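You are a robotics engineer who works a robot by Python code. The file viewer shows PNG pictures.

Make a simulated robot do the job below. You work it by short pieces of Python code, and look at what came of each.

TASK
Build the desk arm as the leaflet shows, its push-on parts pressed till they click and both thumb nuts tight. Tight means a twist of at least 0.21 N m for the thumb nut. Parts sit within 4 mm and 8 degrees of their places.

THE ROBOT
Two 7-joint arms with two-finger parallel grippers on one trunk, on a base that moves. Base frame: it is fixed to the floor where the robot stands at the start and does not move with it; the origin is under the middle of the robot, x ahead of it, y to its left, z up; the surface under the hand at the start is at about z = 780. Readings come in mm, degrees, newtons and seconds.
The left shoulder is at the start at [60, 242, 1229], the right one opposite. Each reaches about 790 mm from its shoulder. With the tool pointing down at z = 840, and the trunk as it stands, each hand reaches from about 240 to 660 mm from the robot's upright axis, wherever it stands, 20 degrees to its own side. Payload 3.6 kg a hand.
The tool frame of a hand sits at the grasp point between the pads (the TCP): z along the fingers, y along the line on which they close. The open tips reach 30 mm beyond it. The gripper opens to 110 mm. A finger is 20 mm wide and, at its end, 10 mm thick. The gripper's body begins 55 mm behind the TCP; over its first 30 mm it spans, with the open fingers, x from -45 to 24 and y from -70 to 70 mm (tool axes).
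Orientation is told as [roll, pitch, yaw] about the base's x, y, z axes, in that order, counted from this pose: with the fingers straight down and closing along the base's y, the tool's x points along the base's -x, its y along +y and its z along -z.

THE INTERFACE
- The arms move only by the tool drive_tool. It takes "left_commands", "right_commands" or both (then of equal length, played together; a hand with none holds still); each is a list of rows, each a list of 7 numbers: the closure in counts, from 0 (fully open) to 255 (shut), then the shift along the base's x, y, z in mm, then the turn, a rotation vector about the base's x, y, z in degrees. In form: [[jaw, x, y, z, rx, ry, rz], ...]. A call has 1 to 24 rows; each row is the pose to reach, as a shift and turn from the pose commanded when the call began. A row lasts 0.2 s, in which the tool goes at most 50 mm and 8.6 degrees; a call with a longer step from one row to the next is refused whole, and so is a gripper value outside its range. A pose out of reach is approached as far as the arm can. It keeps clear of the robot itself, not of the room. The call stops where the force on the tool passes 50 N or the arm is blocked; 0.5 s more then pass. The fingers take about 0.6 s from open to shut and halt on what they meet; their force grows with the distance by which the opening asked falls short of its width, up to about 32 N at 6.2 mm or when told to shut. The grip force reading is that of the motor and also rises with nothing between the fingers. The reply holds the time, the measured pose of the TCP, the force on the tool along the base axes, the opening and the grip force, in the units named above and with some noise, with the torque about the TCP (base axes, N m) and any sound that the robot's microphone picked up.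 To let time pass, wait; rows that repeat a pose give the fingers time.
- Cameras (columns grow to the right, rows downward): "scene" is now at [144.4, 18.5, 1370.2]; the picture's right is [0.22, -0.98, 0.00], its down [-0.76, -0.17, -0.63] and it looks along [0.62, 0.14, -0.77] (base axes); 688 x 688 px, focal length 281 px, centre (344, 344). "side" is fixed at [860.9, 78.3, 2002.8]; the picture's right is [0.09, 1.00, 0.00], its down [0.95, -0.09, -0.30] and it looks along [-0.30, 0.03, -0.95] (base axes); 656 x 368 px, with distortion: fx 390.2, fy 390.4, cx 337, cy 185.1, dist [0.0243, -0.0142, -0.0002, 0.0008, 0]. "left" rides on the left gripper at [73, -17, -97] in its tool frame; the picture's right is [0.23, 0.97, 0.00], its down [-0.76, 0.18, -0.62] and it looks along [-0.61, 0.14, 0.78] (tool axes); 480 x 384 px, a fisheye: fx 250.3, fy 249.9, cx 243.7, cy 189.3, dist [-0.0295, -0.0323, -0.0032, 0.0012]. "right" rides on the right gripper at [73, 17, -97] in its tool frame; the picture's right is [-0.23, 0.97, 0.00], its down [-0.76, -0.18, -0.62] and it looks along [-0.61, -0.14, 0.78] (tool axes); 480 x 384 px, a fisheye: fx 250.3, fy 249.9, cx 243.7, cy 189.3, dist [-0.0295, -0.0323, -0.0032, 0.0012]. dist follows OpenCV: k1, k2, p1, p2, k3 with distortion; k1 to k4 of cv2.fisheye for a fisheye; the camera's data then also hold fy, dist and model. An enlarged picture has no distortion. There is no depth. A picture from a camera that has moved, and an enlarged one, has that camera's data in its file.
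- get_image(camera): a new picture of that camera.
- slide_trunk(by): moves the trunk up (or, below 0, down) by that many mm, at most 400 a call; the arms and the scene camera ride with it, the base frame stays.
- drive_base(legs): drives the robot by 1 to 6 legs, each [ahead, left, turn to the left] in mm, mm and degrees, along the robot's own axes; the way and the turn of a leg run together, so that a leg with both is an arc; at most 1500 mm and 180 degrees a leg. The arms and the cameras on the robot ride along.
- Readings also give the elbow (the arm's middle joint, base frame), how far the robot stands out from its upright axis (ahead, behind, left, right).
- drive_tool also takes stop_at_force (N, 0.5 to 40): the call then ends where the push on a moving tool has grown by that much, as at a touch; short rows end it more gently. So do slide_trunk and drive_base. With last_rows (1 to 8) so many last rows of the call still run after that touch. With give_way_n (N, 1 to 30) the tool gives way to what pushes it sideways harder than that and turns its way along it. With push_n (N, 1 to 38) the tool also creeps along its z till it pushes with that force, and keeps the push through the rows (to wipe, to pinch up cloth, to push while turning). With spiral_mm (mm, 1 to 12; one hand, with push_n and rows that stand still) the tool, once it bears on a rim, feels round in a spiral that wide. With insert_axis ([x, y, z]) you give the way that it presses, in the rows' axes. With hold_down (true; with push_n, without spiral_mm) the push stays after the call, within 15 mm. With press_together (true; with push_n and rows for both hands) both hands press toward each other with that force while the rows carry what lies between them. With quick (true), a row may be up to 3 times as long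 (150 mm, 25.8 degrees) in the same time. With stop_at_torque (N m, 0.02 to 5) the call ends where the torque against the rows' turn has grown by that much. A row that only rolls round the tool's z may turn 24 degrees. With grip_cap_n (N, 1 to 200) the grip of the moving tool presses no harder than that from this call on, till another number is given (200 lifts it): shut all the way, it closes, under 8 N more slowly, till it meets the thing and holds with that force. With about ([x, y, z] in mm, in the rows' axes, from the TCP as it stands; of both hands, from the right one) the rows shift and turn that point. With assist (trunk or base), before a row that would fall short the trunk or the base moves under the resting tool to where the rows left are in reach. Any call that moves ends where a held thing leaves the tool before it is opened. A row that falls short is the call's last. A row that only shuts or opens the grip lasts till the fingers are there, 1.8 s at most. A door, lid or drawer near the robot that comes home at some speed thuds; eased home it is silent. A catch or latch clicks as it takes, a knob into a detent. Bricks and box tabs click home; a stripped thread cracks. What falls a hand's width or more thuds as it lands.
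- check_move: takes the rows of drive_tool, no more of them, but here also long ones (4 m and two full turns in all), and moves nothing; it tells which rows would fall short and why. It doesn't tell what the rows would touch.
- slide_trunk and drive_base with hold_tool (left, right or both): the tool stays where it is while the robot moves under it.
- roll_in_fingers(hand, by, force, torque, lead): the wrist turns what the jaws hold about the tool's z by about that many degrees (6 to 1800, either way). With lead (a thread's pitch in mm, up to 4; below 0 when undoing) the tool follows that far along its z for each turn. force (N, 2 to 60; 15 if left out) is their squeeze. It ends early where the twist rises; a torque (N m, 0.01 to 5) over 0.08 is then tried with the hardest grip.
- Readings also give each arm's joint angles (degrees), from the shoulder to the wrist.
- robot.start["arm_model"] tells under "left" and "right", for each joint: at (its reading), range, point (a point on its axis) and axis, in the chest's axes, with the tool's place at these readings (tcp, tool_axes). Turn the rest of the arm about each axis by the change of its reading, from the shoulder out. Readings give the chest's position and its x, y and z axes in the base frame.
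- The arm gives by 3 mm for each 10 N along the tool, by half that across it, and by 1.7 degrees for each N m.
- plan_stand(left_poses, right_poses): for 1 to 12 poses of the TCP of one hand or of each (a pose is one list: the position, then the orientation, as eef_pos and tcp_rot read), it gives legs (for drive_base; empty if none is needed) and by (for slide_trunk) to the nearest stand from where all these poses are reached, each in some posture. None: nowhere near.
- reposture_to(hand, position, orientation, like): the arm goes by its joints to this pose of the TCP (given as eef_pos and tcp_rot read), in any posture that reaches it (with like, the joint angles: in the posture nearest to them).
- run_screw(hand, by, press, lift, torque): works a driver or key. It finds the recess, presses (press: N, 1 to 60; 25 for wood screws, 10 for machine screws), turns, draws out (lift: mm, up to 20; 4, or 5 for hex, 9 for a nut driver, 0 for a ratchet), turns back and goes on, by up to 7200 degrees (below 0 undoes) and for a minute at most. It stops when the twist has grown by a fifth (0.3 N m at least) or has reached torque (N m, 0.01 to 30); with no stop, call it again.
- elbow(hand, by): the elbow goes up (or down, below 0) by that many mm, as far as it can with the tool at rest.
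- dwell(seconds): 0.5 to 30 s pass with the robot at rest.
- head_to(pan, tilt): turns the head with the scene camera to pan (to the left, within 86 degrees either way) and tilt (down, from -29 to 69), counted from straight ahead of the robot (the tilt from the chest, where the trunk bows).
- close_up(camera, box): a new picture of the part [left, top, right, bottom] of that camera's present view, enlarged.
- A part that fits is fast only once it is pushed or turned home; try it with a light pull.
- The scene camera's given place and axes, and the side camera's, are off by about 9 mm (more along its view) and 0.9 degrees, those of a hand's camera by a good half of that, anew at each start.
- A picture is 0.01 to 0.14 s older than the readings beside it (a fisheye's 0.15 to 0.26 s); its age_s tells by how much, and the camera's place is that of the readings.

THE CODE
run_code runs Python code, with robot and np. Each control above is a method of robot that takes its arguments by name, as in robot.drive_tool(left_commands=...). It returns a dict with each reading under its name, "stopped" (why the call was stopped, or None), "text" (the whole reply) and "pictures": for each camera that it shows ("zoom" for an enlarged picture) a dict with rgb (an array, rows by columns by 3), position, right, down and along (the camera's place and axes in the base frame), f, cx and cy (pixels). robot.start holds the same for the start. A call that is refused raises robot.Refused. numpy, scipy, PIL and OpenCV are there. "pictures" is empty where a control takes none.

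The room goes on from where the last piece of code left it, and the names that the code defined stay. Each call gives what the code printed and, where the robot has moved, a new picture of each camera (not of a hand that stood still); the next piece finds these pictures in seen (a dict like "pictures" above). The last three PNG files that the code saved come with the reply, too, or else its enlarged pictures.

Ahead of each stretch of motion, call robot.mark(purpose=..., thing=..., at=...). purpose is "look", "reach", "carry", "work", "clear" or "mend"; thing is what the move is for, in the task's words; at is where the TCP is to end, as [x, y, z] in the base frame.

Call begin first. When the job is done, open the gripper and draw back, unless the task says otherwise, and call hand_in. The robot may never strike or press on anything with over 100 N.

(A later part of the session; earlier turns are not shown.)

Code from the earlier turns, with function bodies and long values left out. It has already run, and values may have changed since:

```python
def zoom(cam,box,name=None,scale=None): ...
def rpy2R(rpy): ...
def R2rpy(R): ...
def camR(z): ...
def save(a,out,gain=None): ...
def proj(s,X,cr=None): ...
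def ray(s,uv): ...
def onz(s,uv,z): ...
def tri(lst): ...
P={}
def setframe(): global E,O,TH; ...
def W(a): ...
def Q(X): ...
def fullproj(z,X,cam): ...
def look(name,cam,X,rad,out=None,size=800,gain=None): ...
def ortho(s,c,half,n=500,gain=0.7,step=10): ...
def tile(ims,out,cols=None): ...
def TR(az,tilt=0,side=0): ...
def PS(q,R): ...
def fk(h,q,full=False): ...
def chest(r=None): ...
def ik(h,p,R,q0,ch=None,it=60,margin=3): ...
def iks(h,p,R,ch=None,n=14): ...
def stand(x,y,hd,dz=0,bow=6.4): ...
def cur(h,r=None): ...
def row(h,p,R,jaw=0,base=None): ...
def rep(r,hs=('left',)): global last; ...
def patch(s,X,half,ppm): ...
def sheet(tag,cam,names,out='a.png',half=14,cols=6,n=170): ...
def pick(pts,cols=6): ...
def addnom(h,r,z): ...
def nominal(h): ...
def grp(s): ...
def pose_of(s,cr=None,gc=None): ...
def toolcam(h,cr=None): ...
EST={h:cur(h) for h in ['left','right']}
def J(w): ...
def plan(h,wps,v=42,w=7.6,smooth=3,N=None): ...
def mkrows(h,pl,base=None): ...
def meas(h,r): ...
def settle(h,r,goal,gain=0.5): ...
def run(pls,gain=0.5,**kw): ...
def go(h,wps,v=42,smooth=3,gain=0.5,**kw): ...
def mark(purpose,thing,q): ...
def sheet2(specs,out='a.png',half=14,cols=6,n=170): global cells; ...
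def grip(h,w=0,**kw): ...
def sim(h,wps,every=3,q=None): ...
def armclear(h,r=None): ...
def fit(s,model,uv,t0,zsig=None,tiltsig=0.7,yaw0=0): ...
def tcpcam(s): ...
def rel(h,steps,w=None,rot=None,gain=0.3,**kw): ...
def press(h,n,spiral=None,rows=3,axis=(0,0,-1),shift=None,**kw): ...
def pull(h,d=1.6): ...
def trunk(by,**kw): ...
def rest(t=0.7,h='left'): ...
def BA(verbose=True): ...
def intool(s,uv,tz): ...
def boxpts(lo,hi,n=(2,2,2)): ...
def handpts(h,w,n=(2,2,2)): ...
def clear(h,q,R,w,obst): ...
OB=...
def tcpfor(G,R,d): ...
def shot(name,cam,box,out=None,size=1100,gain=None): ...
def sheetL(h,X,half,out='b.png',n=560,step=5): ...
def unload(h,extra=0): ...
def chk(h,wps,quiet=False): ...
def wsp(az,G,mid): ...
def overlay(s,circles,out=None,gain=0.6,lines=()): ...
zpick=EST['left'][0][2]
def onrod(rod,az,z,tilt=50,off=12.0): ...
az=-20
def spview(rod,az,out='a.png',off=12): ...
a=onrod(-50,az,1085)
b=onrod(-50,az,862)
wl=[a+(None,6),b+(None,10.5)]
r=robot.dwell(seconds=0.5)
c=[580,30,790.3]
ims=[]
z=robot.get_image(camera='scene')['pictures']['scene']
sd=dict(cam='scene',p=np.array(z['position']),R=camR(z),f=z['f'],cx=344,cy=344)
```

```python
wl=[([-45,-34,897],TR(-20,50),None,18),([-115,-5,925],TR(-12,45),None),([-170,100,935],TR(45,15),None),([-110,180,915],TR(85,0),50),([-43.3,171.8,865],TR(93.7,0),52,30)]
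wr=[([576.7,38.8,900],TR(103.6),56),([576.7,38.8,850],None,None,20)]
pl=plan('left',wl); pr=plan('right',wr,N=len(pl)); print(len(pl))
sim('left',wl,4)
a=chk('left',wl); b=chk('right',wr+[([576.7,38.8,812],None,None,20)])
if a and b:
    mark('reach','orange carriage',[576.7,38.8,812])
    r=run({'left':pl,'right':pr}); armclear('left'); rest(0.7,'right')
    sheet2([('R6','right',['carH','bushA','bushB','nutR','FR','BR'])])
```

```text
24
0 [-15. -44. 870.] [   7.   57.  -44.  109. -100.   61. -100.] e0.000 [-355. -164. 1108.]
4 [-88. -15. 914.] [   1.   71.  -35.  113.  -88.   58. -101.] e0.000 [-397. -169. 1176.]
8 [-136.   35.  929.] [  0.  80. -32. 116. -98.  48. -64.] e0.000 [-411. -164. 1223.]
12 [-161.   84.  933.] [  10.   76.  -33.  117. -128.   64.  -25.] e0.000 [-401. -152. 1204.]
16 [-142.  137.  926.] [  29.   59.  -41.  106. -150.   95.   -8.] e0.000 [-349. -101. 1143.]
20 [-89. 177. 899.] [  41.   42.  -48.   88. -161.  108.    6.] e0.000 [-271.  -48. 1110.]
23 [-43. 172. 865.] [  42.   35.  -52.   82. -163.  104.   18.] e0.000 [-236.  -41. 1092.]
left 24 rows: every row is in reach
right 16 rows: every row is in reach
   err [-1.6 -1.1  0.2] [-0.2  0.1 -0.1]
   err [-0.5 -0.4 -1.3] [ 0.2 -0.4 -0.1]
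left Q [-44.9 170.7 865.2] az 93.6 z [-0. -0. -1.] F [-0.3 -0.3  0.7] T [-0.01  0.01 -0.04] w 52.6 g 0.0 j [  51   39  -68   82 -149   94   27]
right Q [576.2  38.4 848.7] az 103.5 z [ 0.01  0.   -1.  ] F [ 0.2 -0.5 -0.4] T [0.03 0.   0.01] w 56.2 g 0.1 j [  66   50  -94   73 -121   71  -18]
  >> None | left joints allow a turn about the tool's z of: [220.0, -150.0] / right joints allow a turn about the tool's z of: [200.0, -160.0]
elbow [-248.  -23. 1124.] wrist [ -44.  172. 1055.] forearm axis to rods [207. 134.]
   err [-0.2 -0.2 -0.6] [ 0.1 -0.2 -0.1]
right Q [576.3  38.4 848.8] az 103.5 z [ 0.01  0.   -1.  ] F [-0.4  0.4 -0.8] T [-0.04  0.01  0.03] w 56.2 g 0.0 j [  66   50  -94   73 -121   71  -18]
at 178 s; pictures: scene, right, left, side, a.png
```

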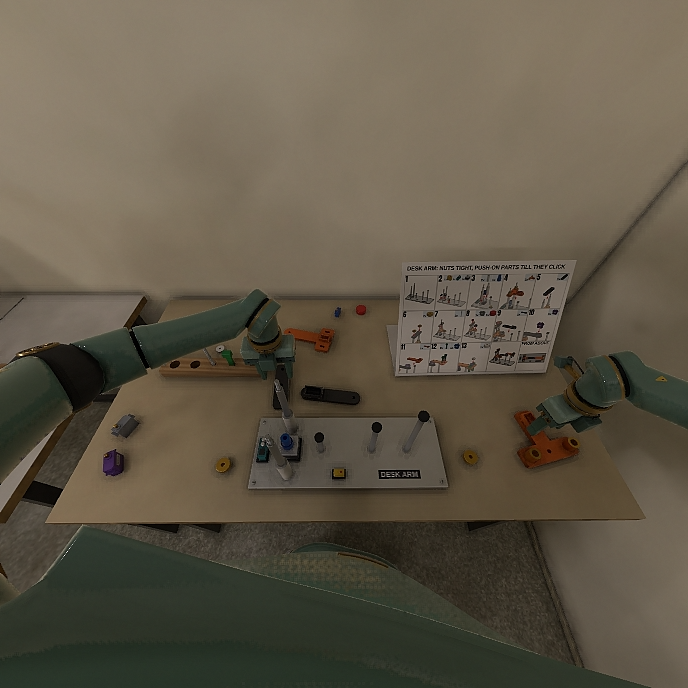

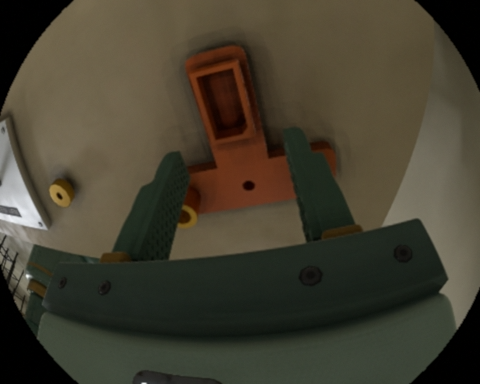

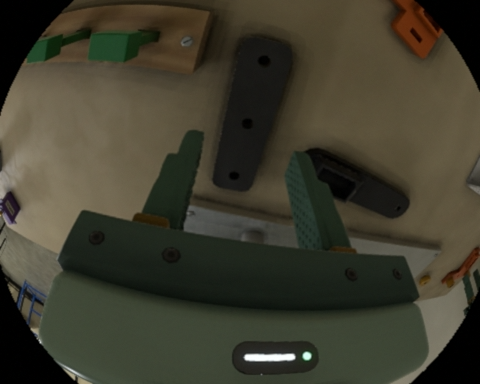

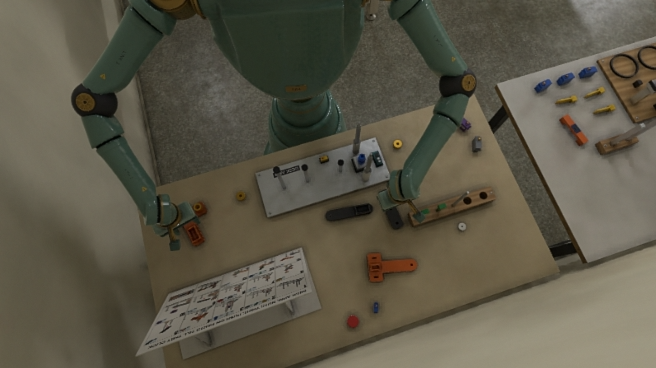

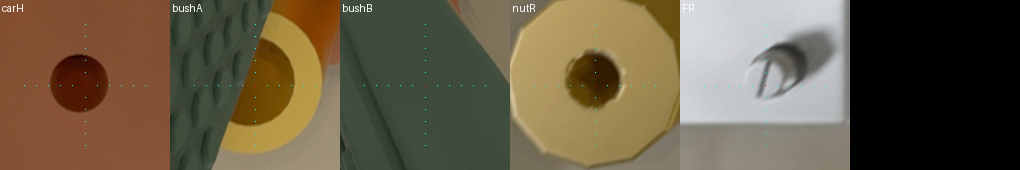

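```python
r=go('right',[([576,39.1,812.5],TR(103.6),None,12)]); grip('right'); rest(0.5,'right')
zpick=EST['right'][0][2]
sheetL('right',[580,25,790.3],60,'a.png',n=720,step=10)
```

```text
err [-0.4 -0.5 -0.9] [ 0.   0.4 -0.1]
right Q [575.6  38.6 811.6] az 103.5 z [-0.01  0.   -1.  ] F [0.3 0.3 0.1] T [ 0.02 -0.05  0.  ] w 56.2 g 0.0 j [  62   45  -94   65 -119   66  -21]
  >> None | right joints allow a turn about the tool's z of: [210.0, -150.0]
   err [-0.2 -0.6  2. ] [0.  0.2 0. ]
right Q [575.6  38.2 814. ] az 103.6 z [-0.01  0.   -1.  ] F [0.4 0.5 0.2] T [ 0.05 -0.02 -0.01] w 35.7 g 32.6 j [  62   46  -94   65 -119   66  -20]
  >> None | right joints allow a turn about the tool's z of: [210.0, -150.0]
   err [ 0.2 -0.6  1.4] [ 0.   0.1 -0.1]
right Q [575.9  38.1 814. ] az 103.5 z [-0.01  0.   -1.  ] F [ 0.1  0.5 -0.6] T [ 0.03 -0.02  0.04] w 35.7 g 32.0 j [  62   46  -94   65 -119   66  -20]
tcp [575.8  38.3 813.5]
at 182 s; pictures: scene, right, side, a.png
```

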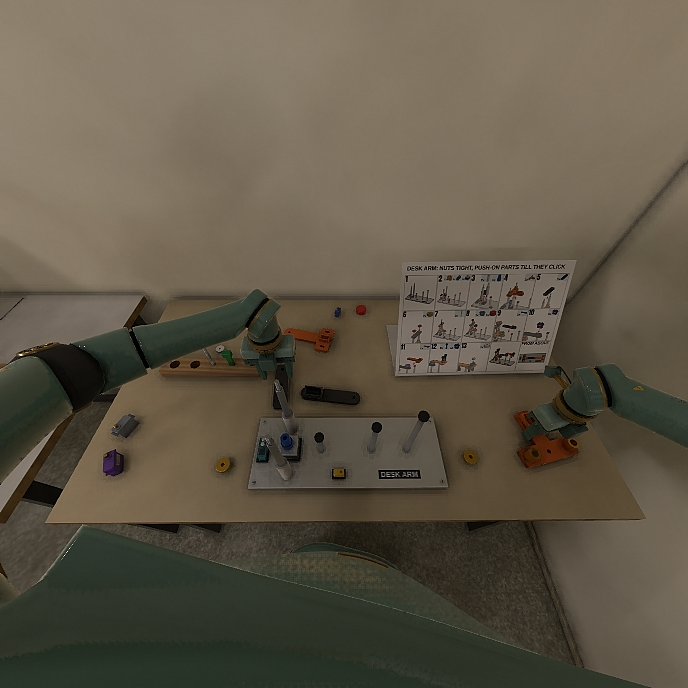

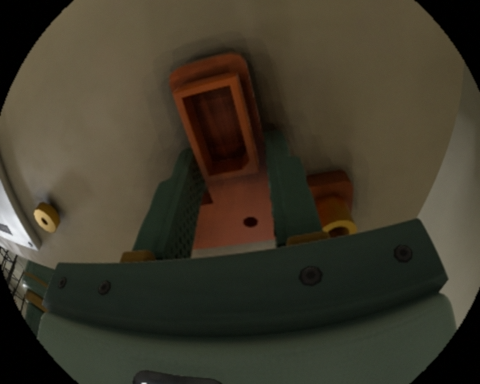

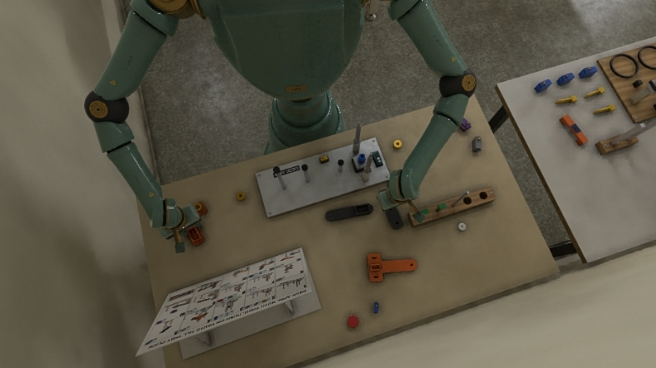

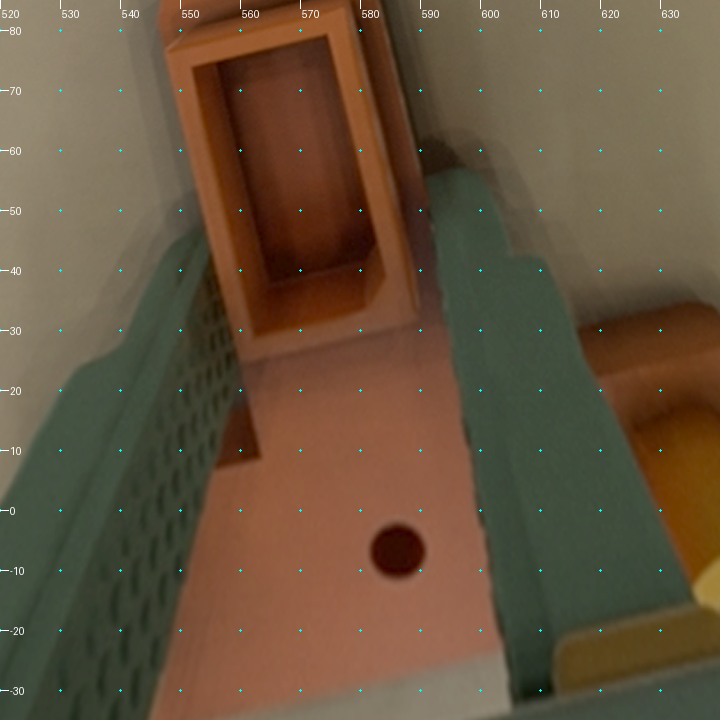

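```python
wr=[([576,38.5,855],None,None,18),([470,25,1010],TR(75),None),([300,20,1062],TR(35),None),([130,5,1062],TR(0),None),([45,0,1058],None,None,25),([45,0,1048],None,None,7)]
sim('right',wr+[([45,0,903],None,None,30)],5)
if chk('right',wr+[([45,0,903],None,None,30)]):
    mark('carry','orange carriage',[45,0,1048])
    r=go('right',wr,v=38); armclear('right'); rest(0.8,'right')
    t=Q(EST['right'][0]); zt=t[2]-812.8+790.3; print('plate top',zt)
    look('v1','scene',W([0,0,zt]),85,size=1100); look('v2','side',W([0,0,zt]),90,size=1300)
    cs=[([0,y,zt+22.2],12.5,'red') for y in(-50,50)]+[([0,0,zt],4.6,'red')]+[([0,y,977],7,'cyan') for y in(-50,50)]
    overlay('v1',cs,'a.png'); overlay('v2',cs,'b.png')
```

```text
0 [576.  38. 819.] [  63.   46.  -94.   67. -119.   67.  -20.] e0.000 [ 598. -202. 1169.]
5 [515.  31. 944.] [  75.   55.  -93.   95. -128.   86.    8.] e0.000 [ 629. -219. 1227.]
10 [ 374.   22. 1039.] [  81.   44.  -87.  112. -135.  107.   59.] e0.000 [ 597. -163. 1243.]
15 [ 205.   12. 1062.] [  79.   17.  -82.  109. -145.  122.  110.] e0.000 [ 478.  -77. 1217.]
20 [  62.    1. 1058.] [  76.   -9.  -82.   91. -152.  125.  130.] e0.000 [ 343.  -54. 1204.]
25 [ 45.  -0. 962.] [  65.  -11.  -88.   82. -158.  115.  131.] e0.000 [ 324.  -79. 1148.]
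28 [ 45.  -0. 903.] [  58.  -12.  -90.   75. -160.  107.  131.] e0.001 [ 316.  -97. 1118.]
right 29 rows: every row is in reach
   err [-0.  -0.1  0.3] [-0.1  0.1  0.4]
right Q [  45.    -0.1 1048.3] az 0.4 z [-0. -0. -1.] F [-0.2 -0.3 -1.5] T [-0.02 -0.04  0.04] w 35.7 g 31.9 j [  79  -11  -87   88 -144  117  136]
  >> None | right joints allow a turn about the tool's z of: [50.0, -320.0]
elbow [ 328.  -52. 1220.] wrist [  45.    1. 1239.] forearm axis to rods [242. 242.]
   err [-0.  -0.2  0.3] [-0.1  0.   0.2]
right Q [  44.9   -0.2 1048.5] az 0.4 z [-0. -0. -1.] F [ 0.5  0.2 -1.5] T [-0.01 -0.05 -0.01] w 35.7 g 32.7 j [  79  -11  -87   88 -144  117  136]
plate top 1025.8600000000001
at 188 s; pictures: scene, right, side, a.png, b.png
```

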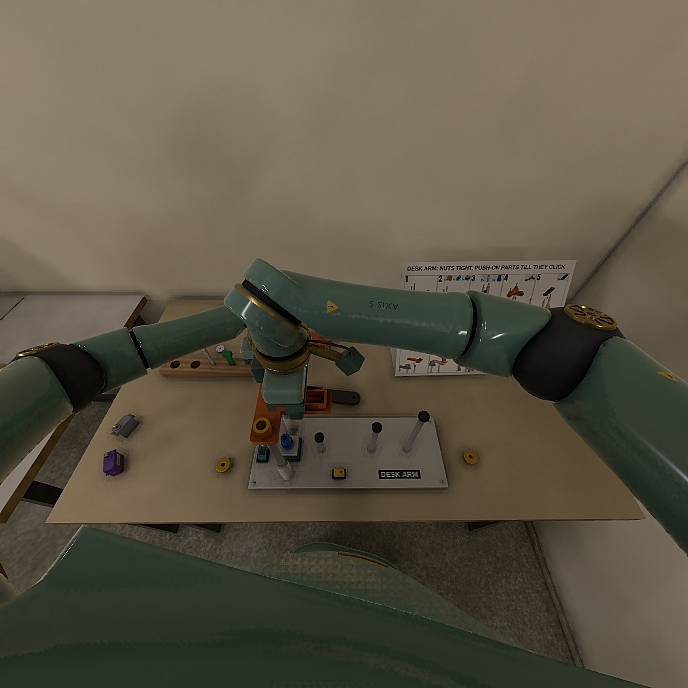

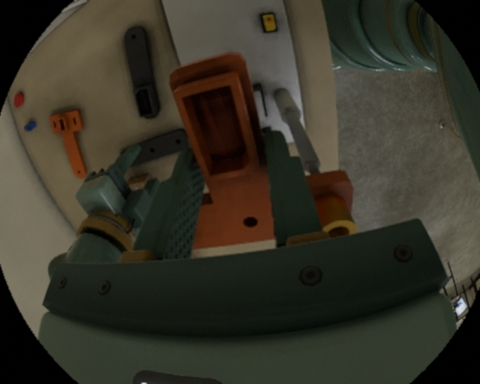

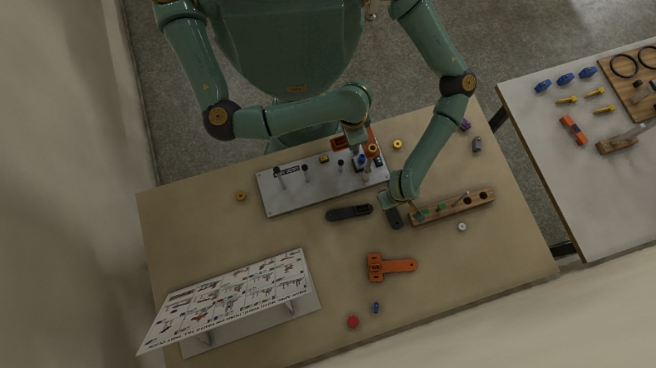

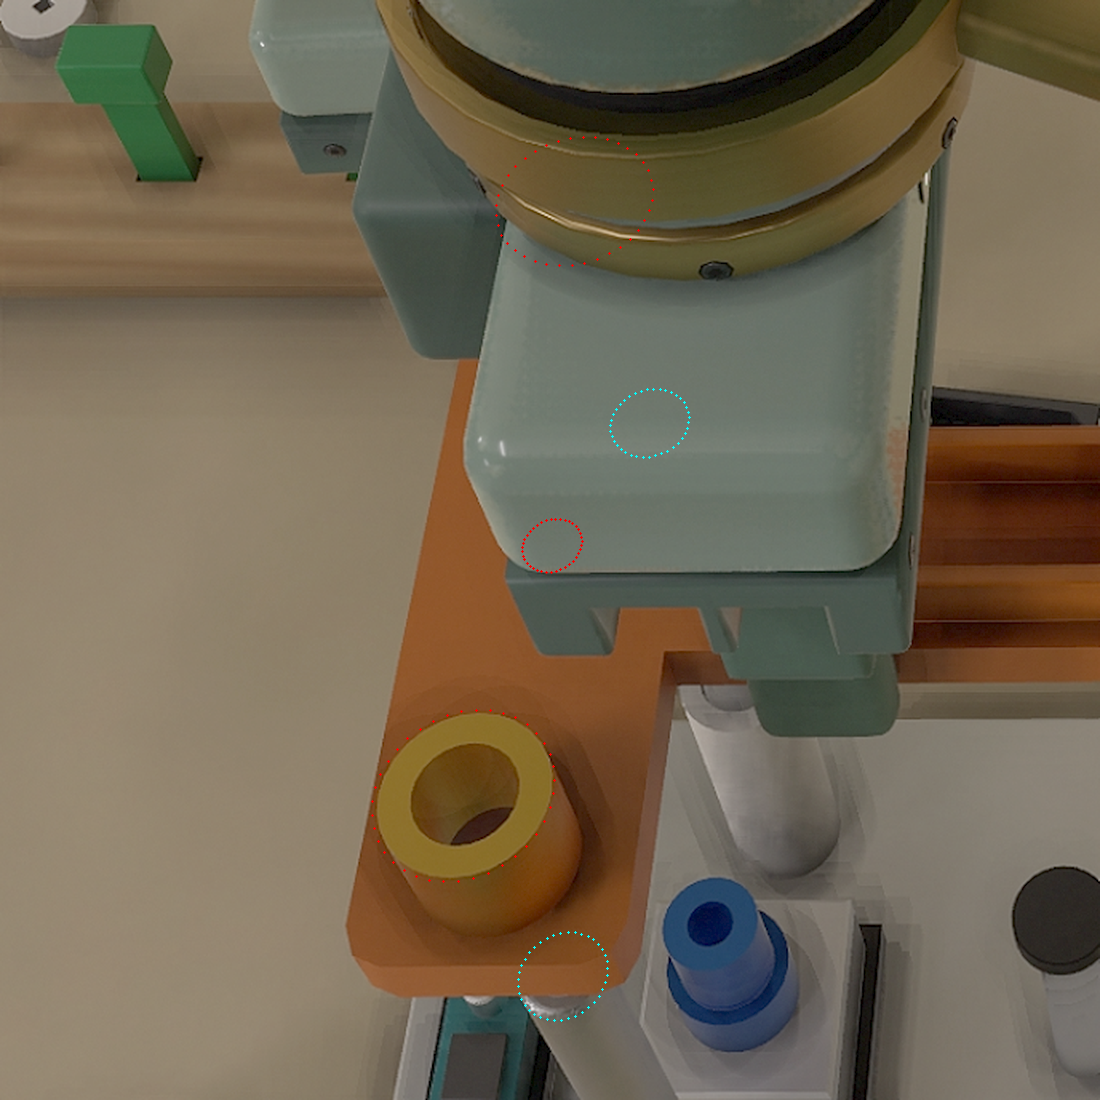

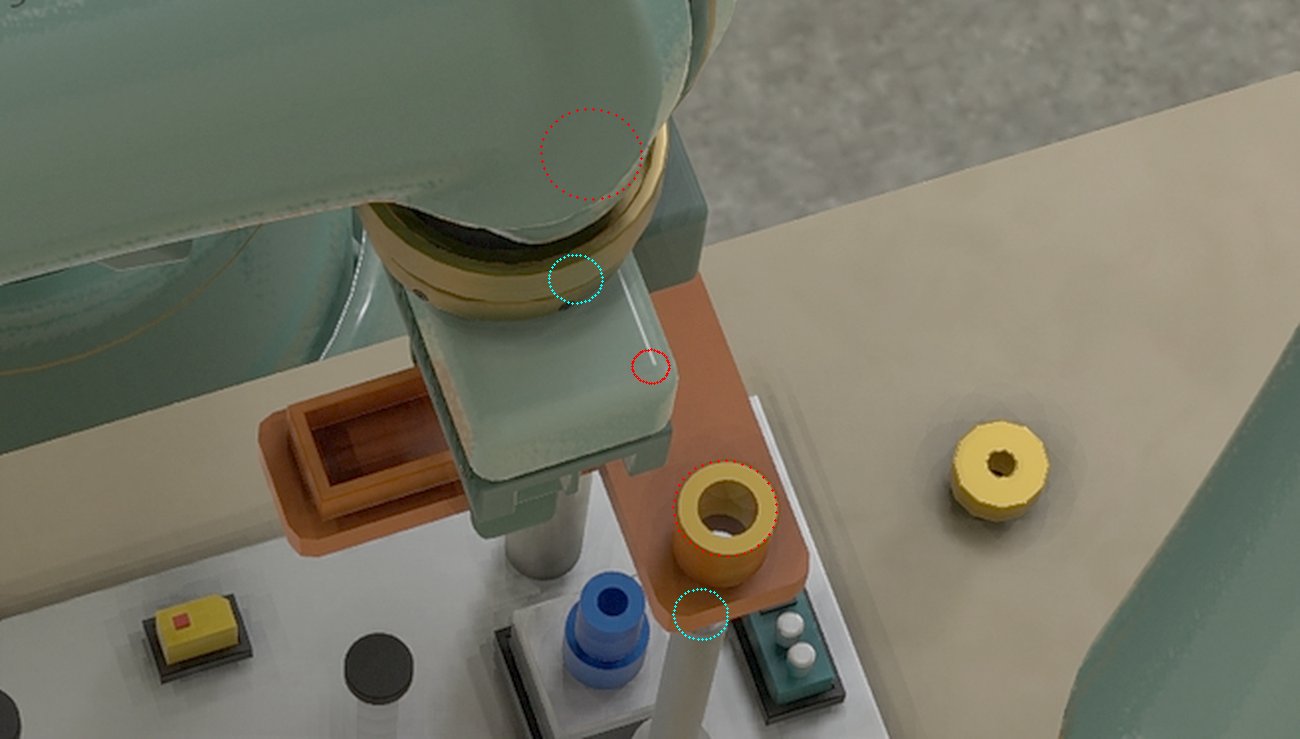

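```python
mark('carry','orange carriage',[45,0,903])
r=go('right',[([44.9,0,1040],TR(0.2),None,5),([44.9,0,898],TR(0.2),None,7)],stop_at_force=4,smooth=1); armclear('right')
```

```text
err [ -1.2   0.2 114.6] [-0.   0.1  0.2]
right Q [  43.7    0.2 1012.6] az 0.4 z [-0. -0. -1.] F [ 0.2  0.6 -0.1] T [ 0.01 -0.   -0.03] w 35.7 g 31.7 j [  77  -11  -91   86 -142  111  138]
  >> stopped in row 7 (right hand): the force on the tool changed by as much as was asked; the commanded pose now lies on the row's line, as far along as the tool got | right joints allow a turn about the tool's z of: [40.0, -320.0] / stopped in row 7 (right hand): the force on the tool changed by as much as was asked; the commanded pose now lies on the row's line, as far along as the tool got
elbow [ 329.  -56. 1209.] wrist [  46.    1. 1203.] forearm axis to rods [209. 208.]
at 190 s; pictures: scene, right, side
```

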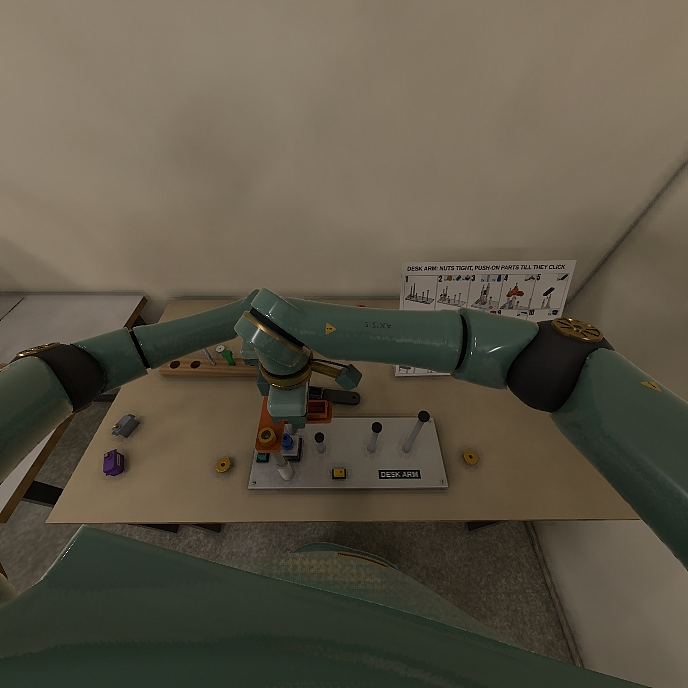

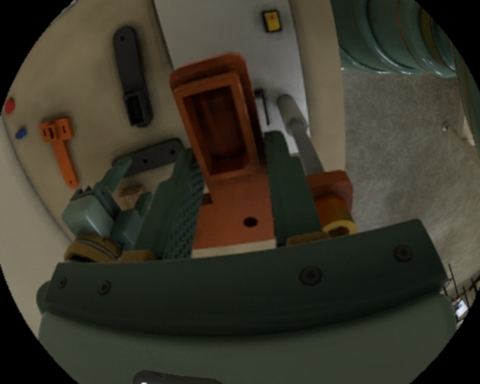

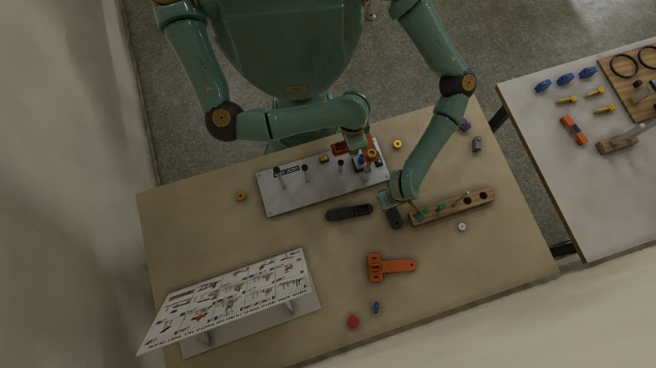

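```python
rest(0.5,'right')
t=Q(EST['right'][0]); zt=t[2]-812.8+790.3+22.2; print('bush top',zt)
look('v1','scene',W([0,-50,zt]),25,size=700); look('v2','side',W([0,50,zt]),25,size=900); look('v3','right',W([0,-50,zt-30]),30,size=500)
tile([ortho('v1',[0,-50,zt],16,480,step=2),ortho('v2',[0,50,zt],16,480,step=2),overlay('v3',[([0,-50,977],7,'cyan'),([0,-50,zt],12.2,'red')])],'a.png')
```

```text
err [0.6 0.2 0. ] [-0.1 -0.   0. ]
right Q [  44.2    0.3 1012.6] az 0.4 z [-0. -0. -1.] F [ 0.2  0.7 -1.8] T [-0.03  0.01 -0.02] w 35.7 g 31.8 j [  77  -11  -91   86 -142  111  138]
bush top 1012.3000000000001
at 190 s; pictures: scene, side, a.png
```

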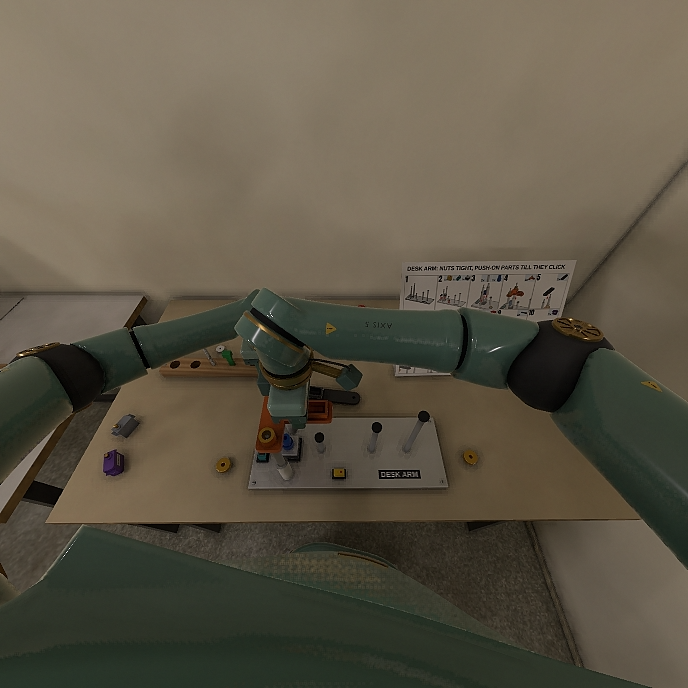

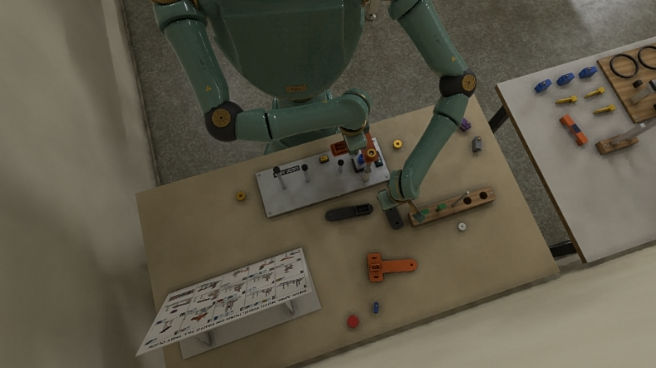

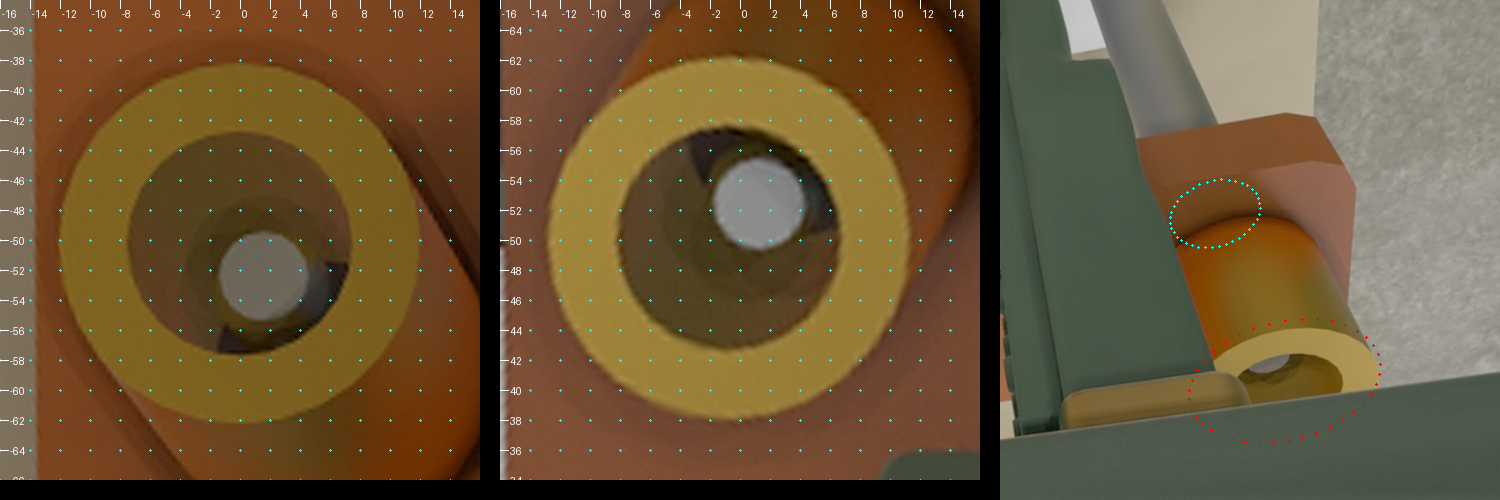

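```python
d=[0.35,-0.2]; st=[[d[0],d[1],0]]+[[d[0],d[1],-2*k] for k in range(1,6)]+[[d[0],d[1],-10-6.2*k] for k in range(1,18)]
r=rel('right',st,rot=[[0,0,-0.35]]*len(st),stop_at_force=6); armclear('right')
```

```text
err [0.  0.  7.9] [-0.1 -0.1 -0. ]
right Q [ 44.4   0.1 905.1] az -0.0 z [-0. -0. -1.] F [-0.6 -1.7 -0.7] T [-0.02 -0.04  0.01] w 35.7 g 32.5 j [  65  -12  -97   75 -147   99  138]
  >> stopped in row 23 (right hand): the force on the tool changed by as much as was asked; the commanded pose now lies on the row's line, as far along as the tool got | right joints allow a turn about the tool's z of: [40.0, -330.0] / stopped in row 23 (right hand): the force on the tool changed by as much as was asked; the commanded pose now lies on the row's line, as far along as the tool got
elbow [ 317.  -81. 1146.] wrist [  46.    2. 1096.] forearm axis to rods [113. 112.]
at 196 s; pictures: scene, right, side
```

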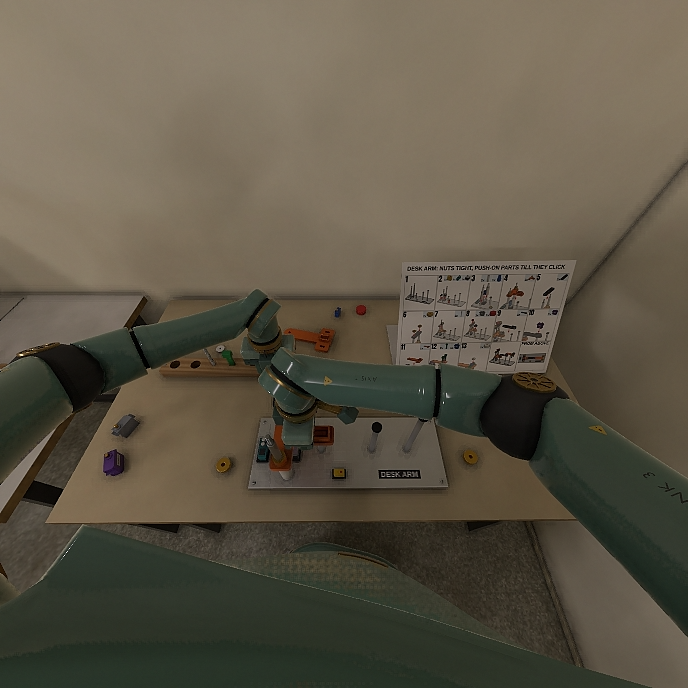

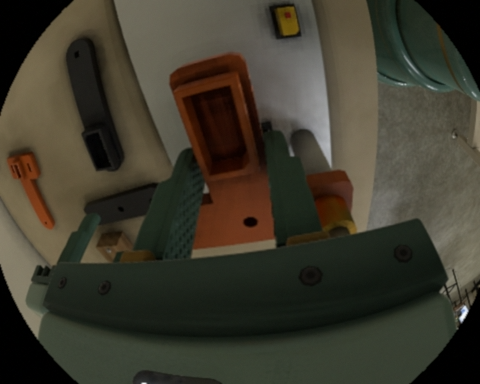

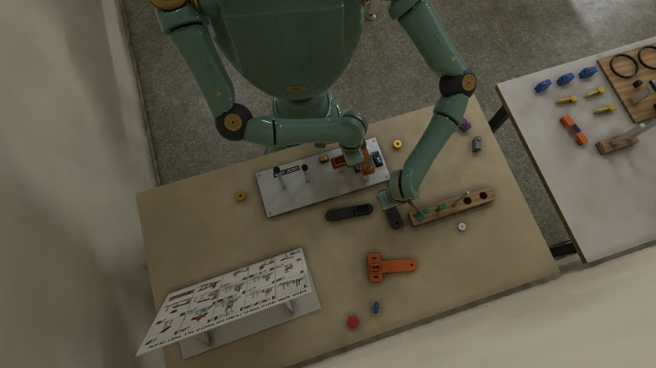

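```python
mark('work','orange carriage',[44.4,0,904])
r=press('right',16,rows=4); unload('right')
rest(0.5,'left'); sheetL('left',[-43.3,172,788.7],72,'a.png',n=720,step=10)
print(Q(P['nutR']),Q(P['nutL']))
```

```text
right Q [ 44.2  -0.  904.8] az -0.1 z [ 0.  0. -1.] F [ 2.   0.1 15.6] T [ 0.01 -0.23  0.03] w 35.7 g 32.1 j [  65  -12  -98   75 -148   99  138]
  >> None | right joints allow a turn about the tool's z of: [40.0, -330.0]
right Q [ 44.3   0.  904.9] az -0.0 z [ 0.  0. -1.] F [-2.4  0.8  3.2] T [ 0.01 -0.13  0.02] w 35.7 g 32.4 j [  65  -12  -98   75 -148   99  138]
  >> None | right joints allow a turn about the tool's z of: [40.0, -330.0]
   err [-1.3 -0.8  0. ] [-0.1  0.  -0.1]
left Q [-45.4 170.4 865.1] az 93.6 z [-0. -0. -1.] F [ 0.   0.6 -0.4] T [-0.01 -0.02 -0.05] w 52.6 g 0.0 j [  51   39  -68   82 -149   94   27]
tcp [-44.9 170.8 865.1]
[403.81 -17.05 793.55] [-142.54  -30.96  793.56]
at 199 s; pictures: scene, side, a.png
```

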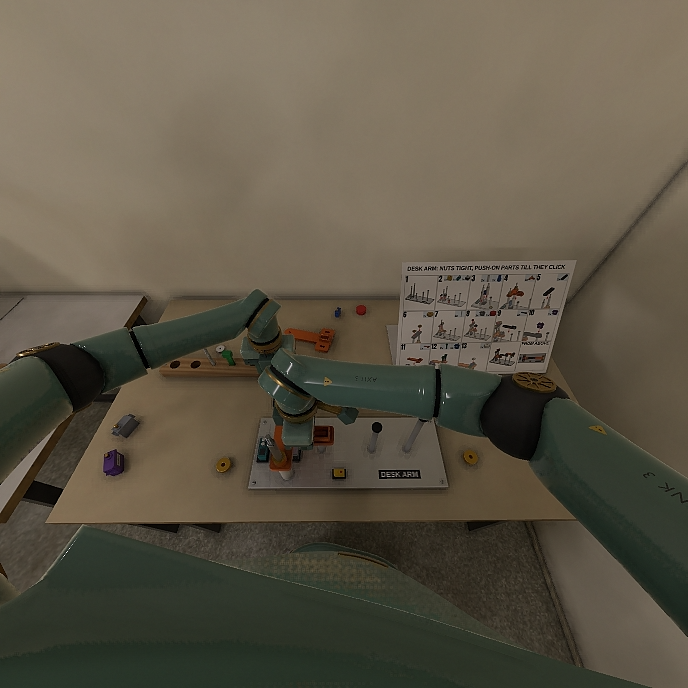

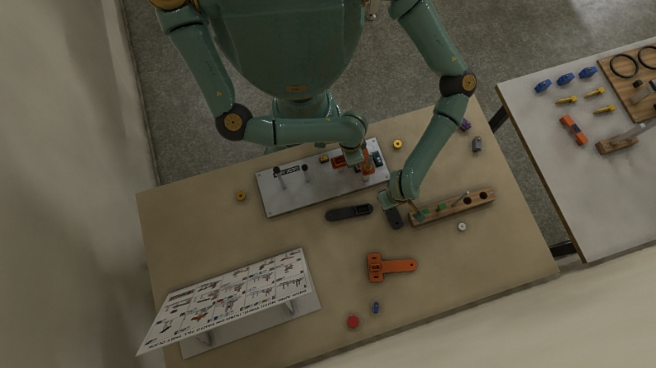

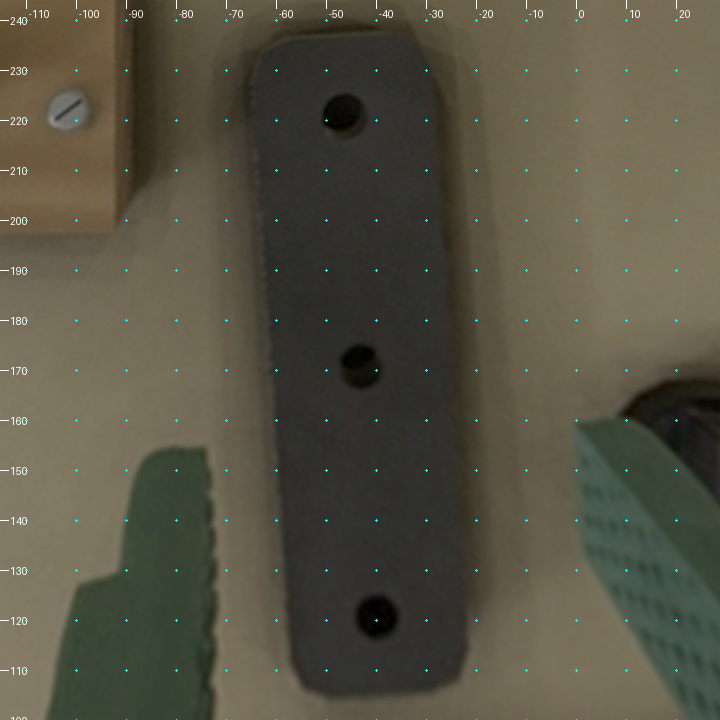

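```python
mark('clear','orange carriage',[70,0,990])
grip('right',48)
wr=[([50,0,945],None,None,20),([110,0,1020],TR(5),None),([270,-10,1045],TR(35),None),([403.8,-17,990],TR(70),None),([403.8,-17,850],TR(75),48,34)]
wl=[([-43,170.9,811],TR(93.76),50,12)]
pr=plan('right',wr); pl=plan('left',wl,N=len(pr))
if chk('right',wr):
    mark('reach','black top bar',[-43,170.9,811])
    r=run({'left':pl,'right':pr}); grip('left'); rest(0.5)
    zpick=EST['left'][0][2]
    sheetL('left',[-43.3,172,788.7],62,'a.png',n=620,step=10)
```

```text
err [ 1.7 -0.7 -1.2] [-0.2 -0.   0.1]
right Q [ 46.   -0.6 903.7] az 0.1 z [ 0. -0. -1.] F [-1.3  0.5 -0.3] T [-0.    0.03  0.02] w 47.5 g 0.1 j [  65  -12  -98   75 -147   99  138]
  >> None | right joints allow a turn about the tool's z of: [40.0, -330.0]
right 19 rows: every row is in reach
   err [ 1.4  0.5 -0.3] [-0.4  0.1 -0.1]
   err [ 0.7 -1.4 -1.7] [-0.1  0.2 -0.1]
left Q [-41.6 171.4 810.7] az 93.7 z [-0.   -0.01 -1.  ] F [ 0.9 -0.3 -0.4] T [-0.   -0.01 -0.02] w 50.7 g 0.1 j [  49   35  -71   72 -146   85   28]
right Q [404.5 -18.4 848.3] az 74.9 z [-0. -0. -1.] F [ 0.5 -0.7  0.2] T [ 0.01 -0.03  0.  ] w 47.5 g 0.1 j [  71   43 -108  101 -136   72   50]
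  >> None | left joints allow a turn about the tool's z of: [220.0, -150.0] / right joints allow a turn about the tool's z of: [150.0, -240.0]
   err [ 0.7 -0.2 -0.1] [0.2 0.1 0.2]
left Q [-41.6 170.9 810.7] az 93.9 z [-0. -0. -1.] F [-0.4  0.6 -0.4] T [-0.   -0.02 -0.01] w 35.0 g 32.4 j [  49   35  -71   72 -147   84   28]
  >> None | left joints allow a turn about the tool's z of: [220.0, -150.0]
   err [ 0.8  0.1 -0.2] [0.1 0.  0.1]
left Q [-41.3 171.2 810.6] az 93.9 z [-0. -0. -1.] F [ 0.5 -0.4  0.6] T [0.   0.   0.02] w 35.0 g 31.9 j [  49   35  -71   72 -147   84   28]
tcp [-41.6 171.2 810.7]
at 206 s; pictures: scene, right, left, side, a.png
```

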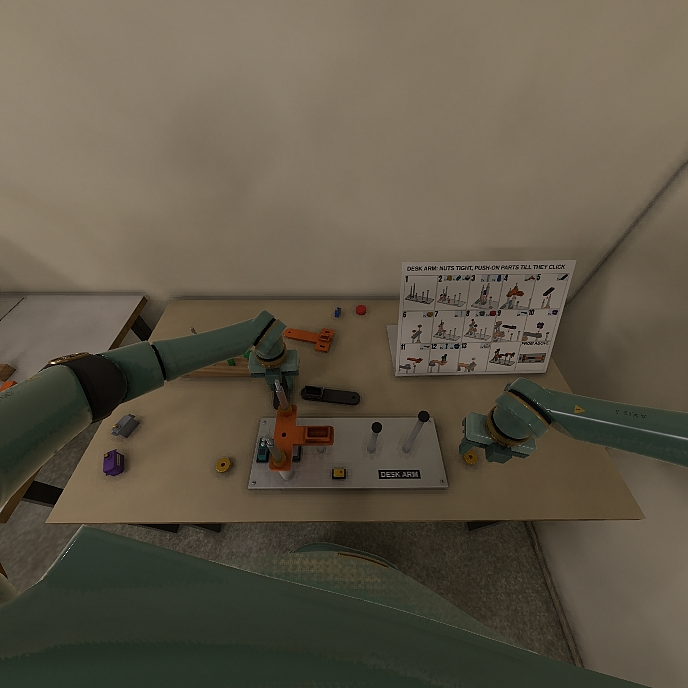

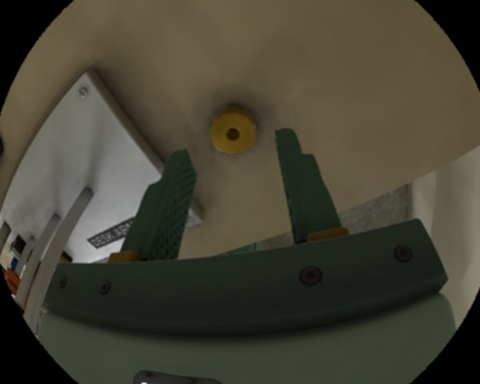

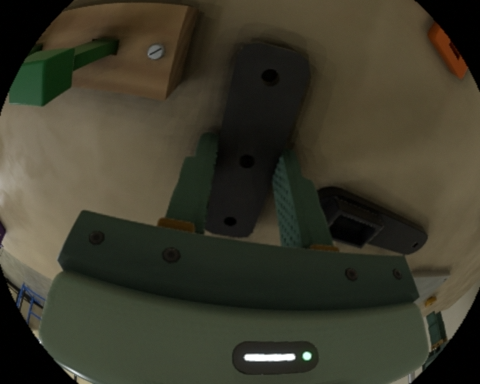

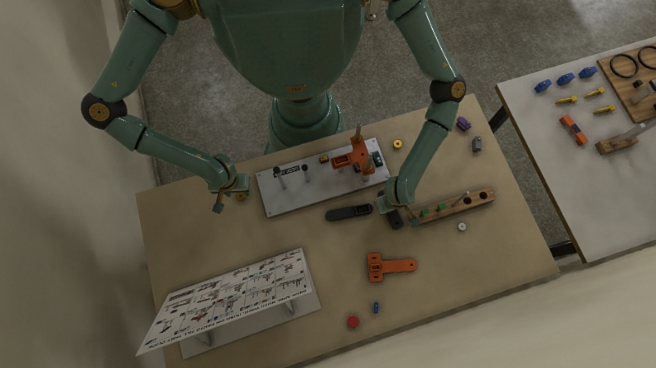

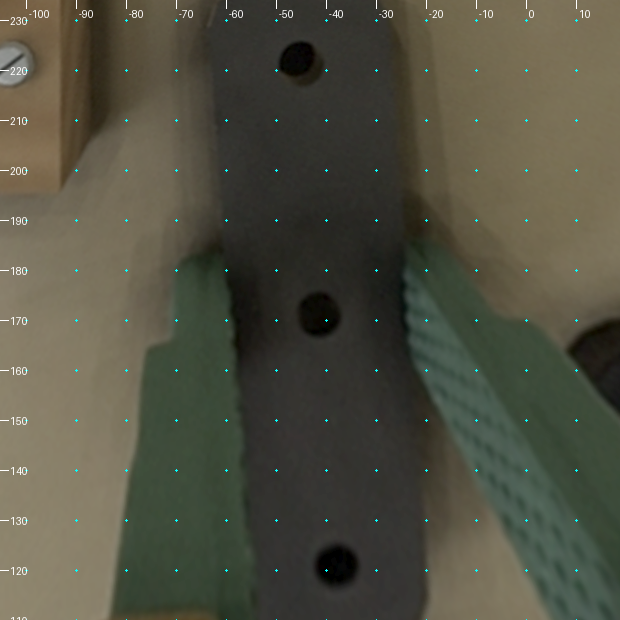

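```python
wl=[([-41,171,860],None,None,22),([-36,165,1040],TR(92),None),([-10,70,1058],TR(90),None,32),([-0.2,0,1054],TR(89.9),None,22),([-0.2,0,1042],None,None,7)]
if chk('left',wl+[([0,0,1005],None,None,10)]):
    mark('carry','black top bar',[0,0,1042])
    r=go('left',wl); armclear('left'); rest(0.8)
    t=Q(EST['left'][0]); zt=t[2]-zpick+788.7; print('bar top',zt,t)
    look('v1','scene',W([0,-50,zt]),28,size=700); look('v2','side',W([0,50,zt]),28,size=900); look('v3','left',W([0,50,zt-5]),22,size=500)
    cs=[([0,y,zt],4.5,'red') for y in(-50,50)]+[([0,y,1005.8],3,'cyan') for y in(-50,50)]+[([0,y,978],7,'cyan') for y in(-50,50)]
    tile([ortho('v1',[0,-50,zt],16,400,step=2),ortho('v2',[0,50,zt],16,400,step=2),ortho('v3',[0,50,zt],16,400,step=2)],'a.png')
    look('v4','left',W([0,40,zt-20]),45,size=700); overlay('v4',cs,'b.png')
```

```text
left 21 rows: every row is in reach
   err [ 0.3  0.9 -0.2] [-0.2 -0.1  0.2]
left Q [   0.1    0.9 1041.8] az 90.1 z [ 0. -0. -1.] F [ 1.  -0.6 -0.1] T [ 0.    0.   -0.03] w 35.0 g 31.9 j [  65   49  -73  135 -149  123   52]
  >> None | left joints allow a turn about the tool's z of: [250.0, -130.0]
elbow [-288.   -8. 1193.] wrist [   1.    1. 1231.] forearm axis to rods [229. 229.]
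   err [ 0.1  0.4 -0.1] [-0.1 -0.   0.1]
left Q [   0.1    0.8 1041.8] az 90.1 z [ 0. -0. -1.] F [ 0.4 -1.2 -0.2] T [-0.   -0.01 -0.03] w 35.0 g 32.0 j [  65   49  -73  135 -149  123   52]
bar top 1019.858 [   0.05    0.69 1041.84]
at 211 s; pictures: scene, left, side, a.png, b.png
```

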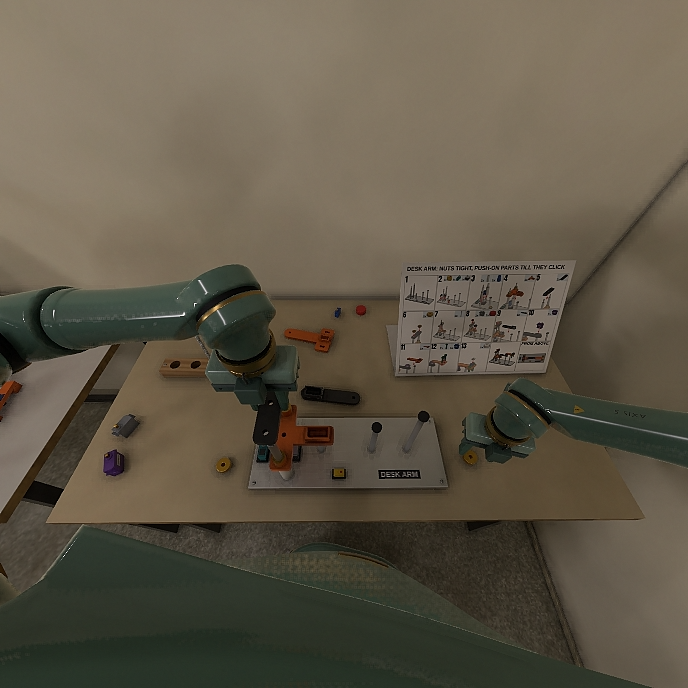

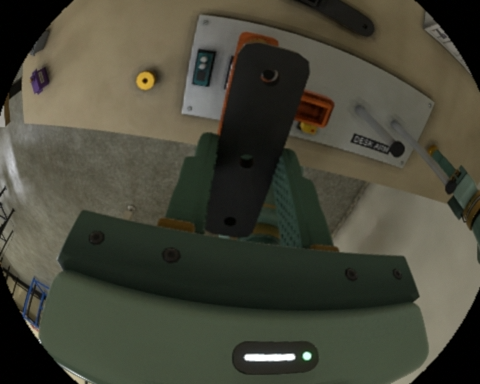

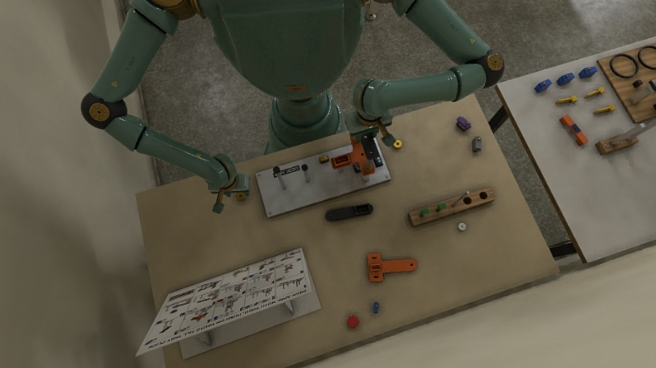

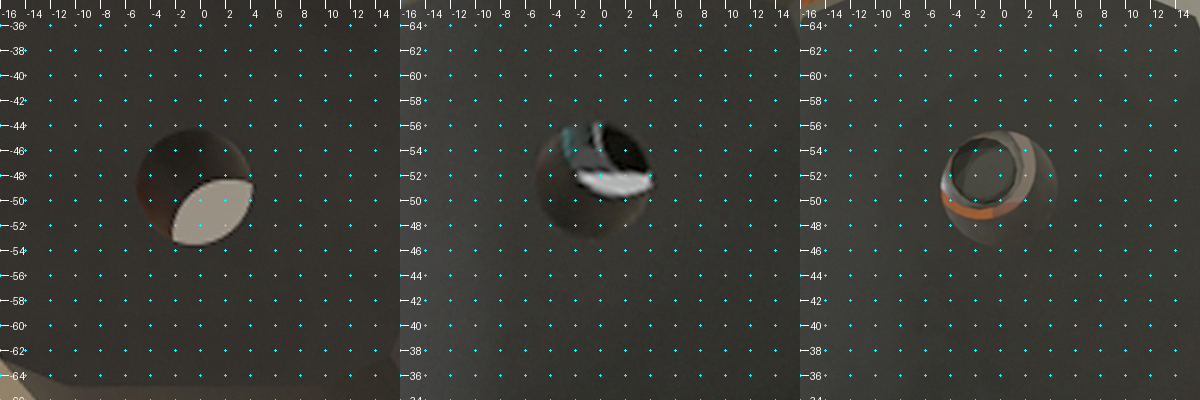

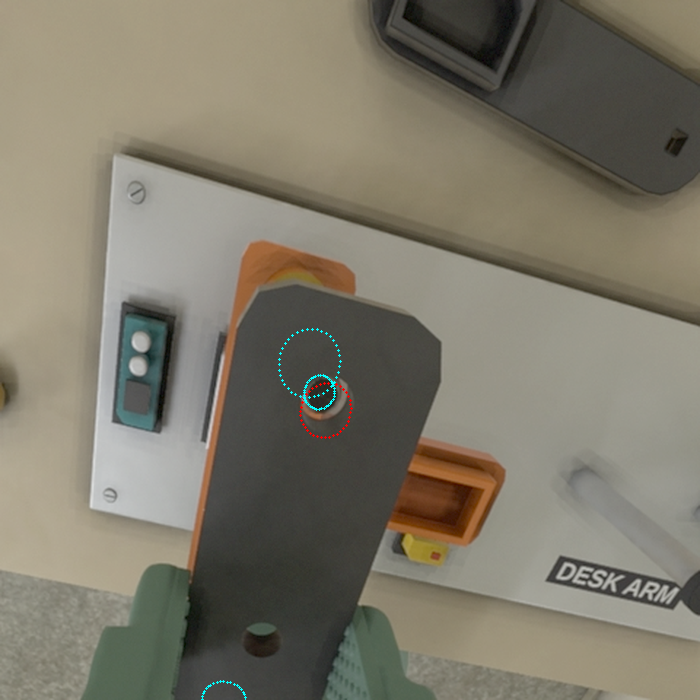

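```python
d=[0.65,-1.3]; st=[d+[-1],d+[-2.5]]+[d+[-2.5-1.5*k] for k in range(1,6)]+[d+[-10-4*k] for k in range(1,8)]
r=rel('left',st,stop_at_force=5)
```

```text
err [-1.3 -1.7  6.7] [ 0.3 -0.1  0.1]
left Q [  -0.6   -2.3 1010.5] az 90.2 z [ 0.  0. -1.] F [-1.1  2.3 -1. ] T [ 0.04 -0.02 -0.02] w 35.0 g 32.0 j [  61   49  -75  134 -153  119   53]
  >> stopped in row 14 (left hand): the force on the tool changed by as much as was asked; the commanded pose now lies on the row's line, as far along as the tool got | left joints allow a turn about the tool's z of: [260.0, -130.0] / stopped in row 14 (left hand): the force on the tool changed by as much as was asked; the commanded pose now lies on the row's line, as far along as the tool got
at 214 s; pictures: scene, left, side
```

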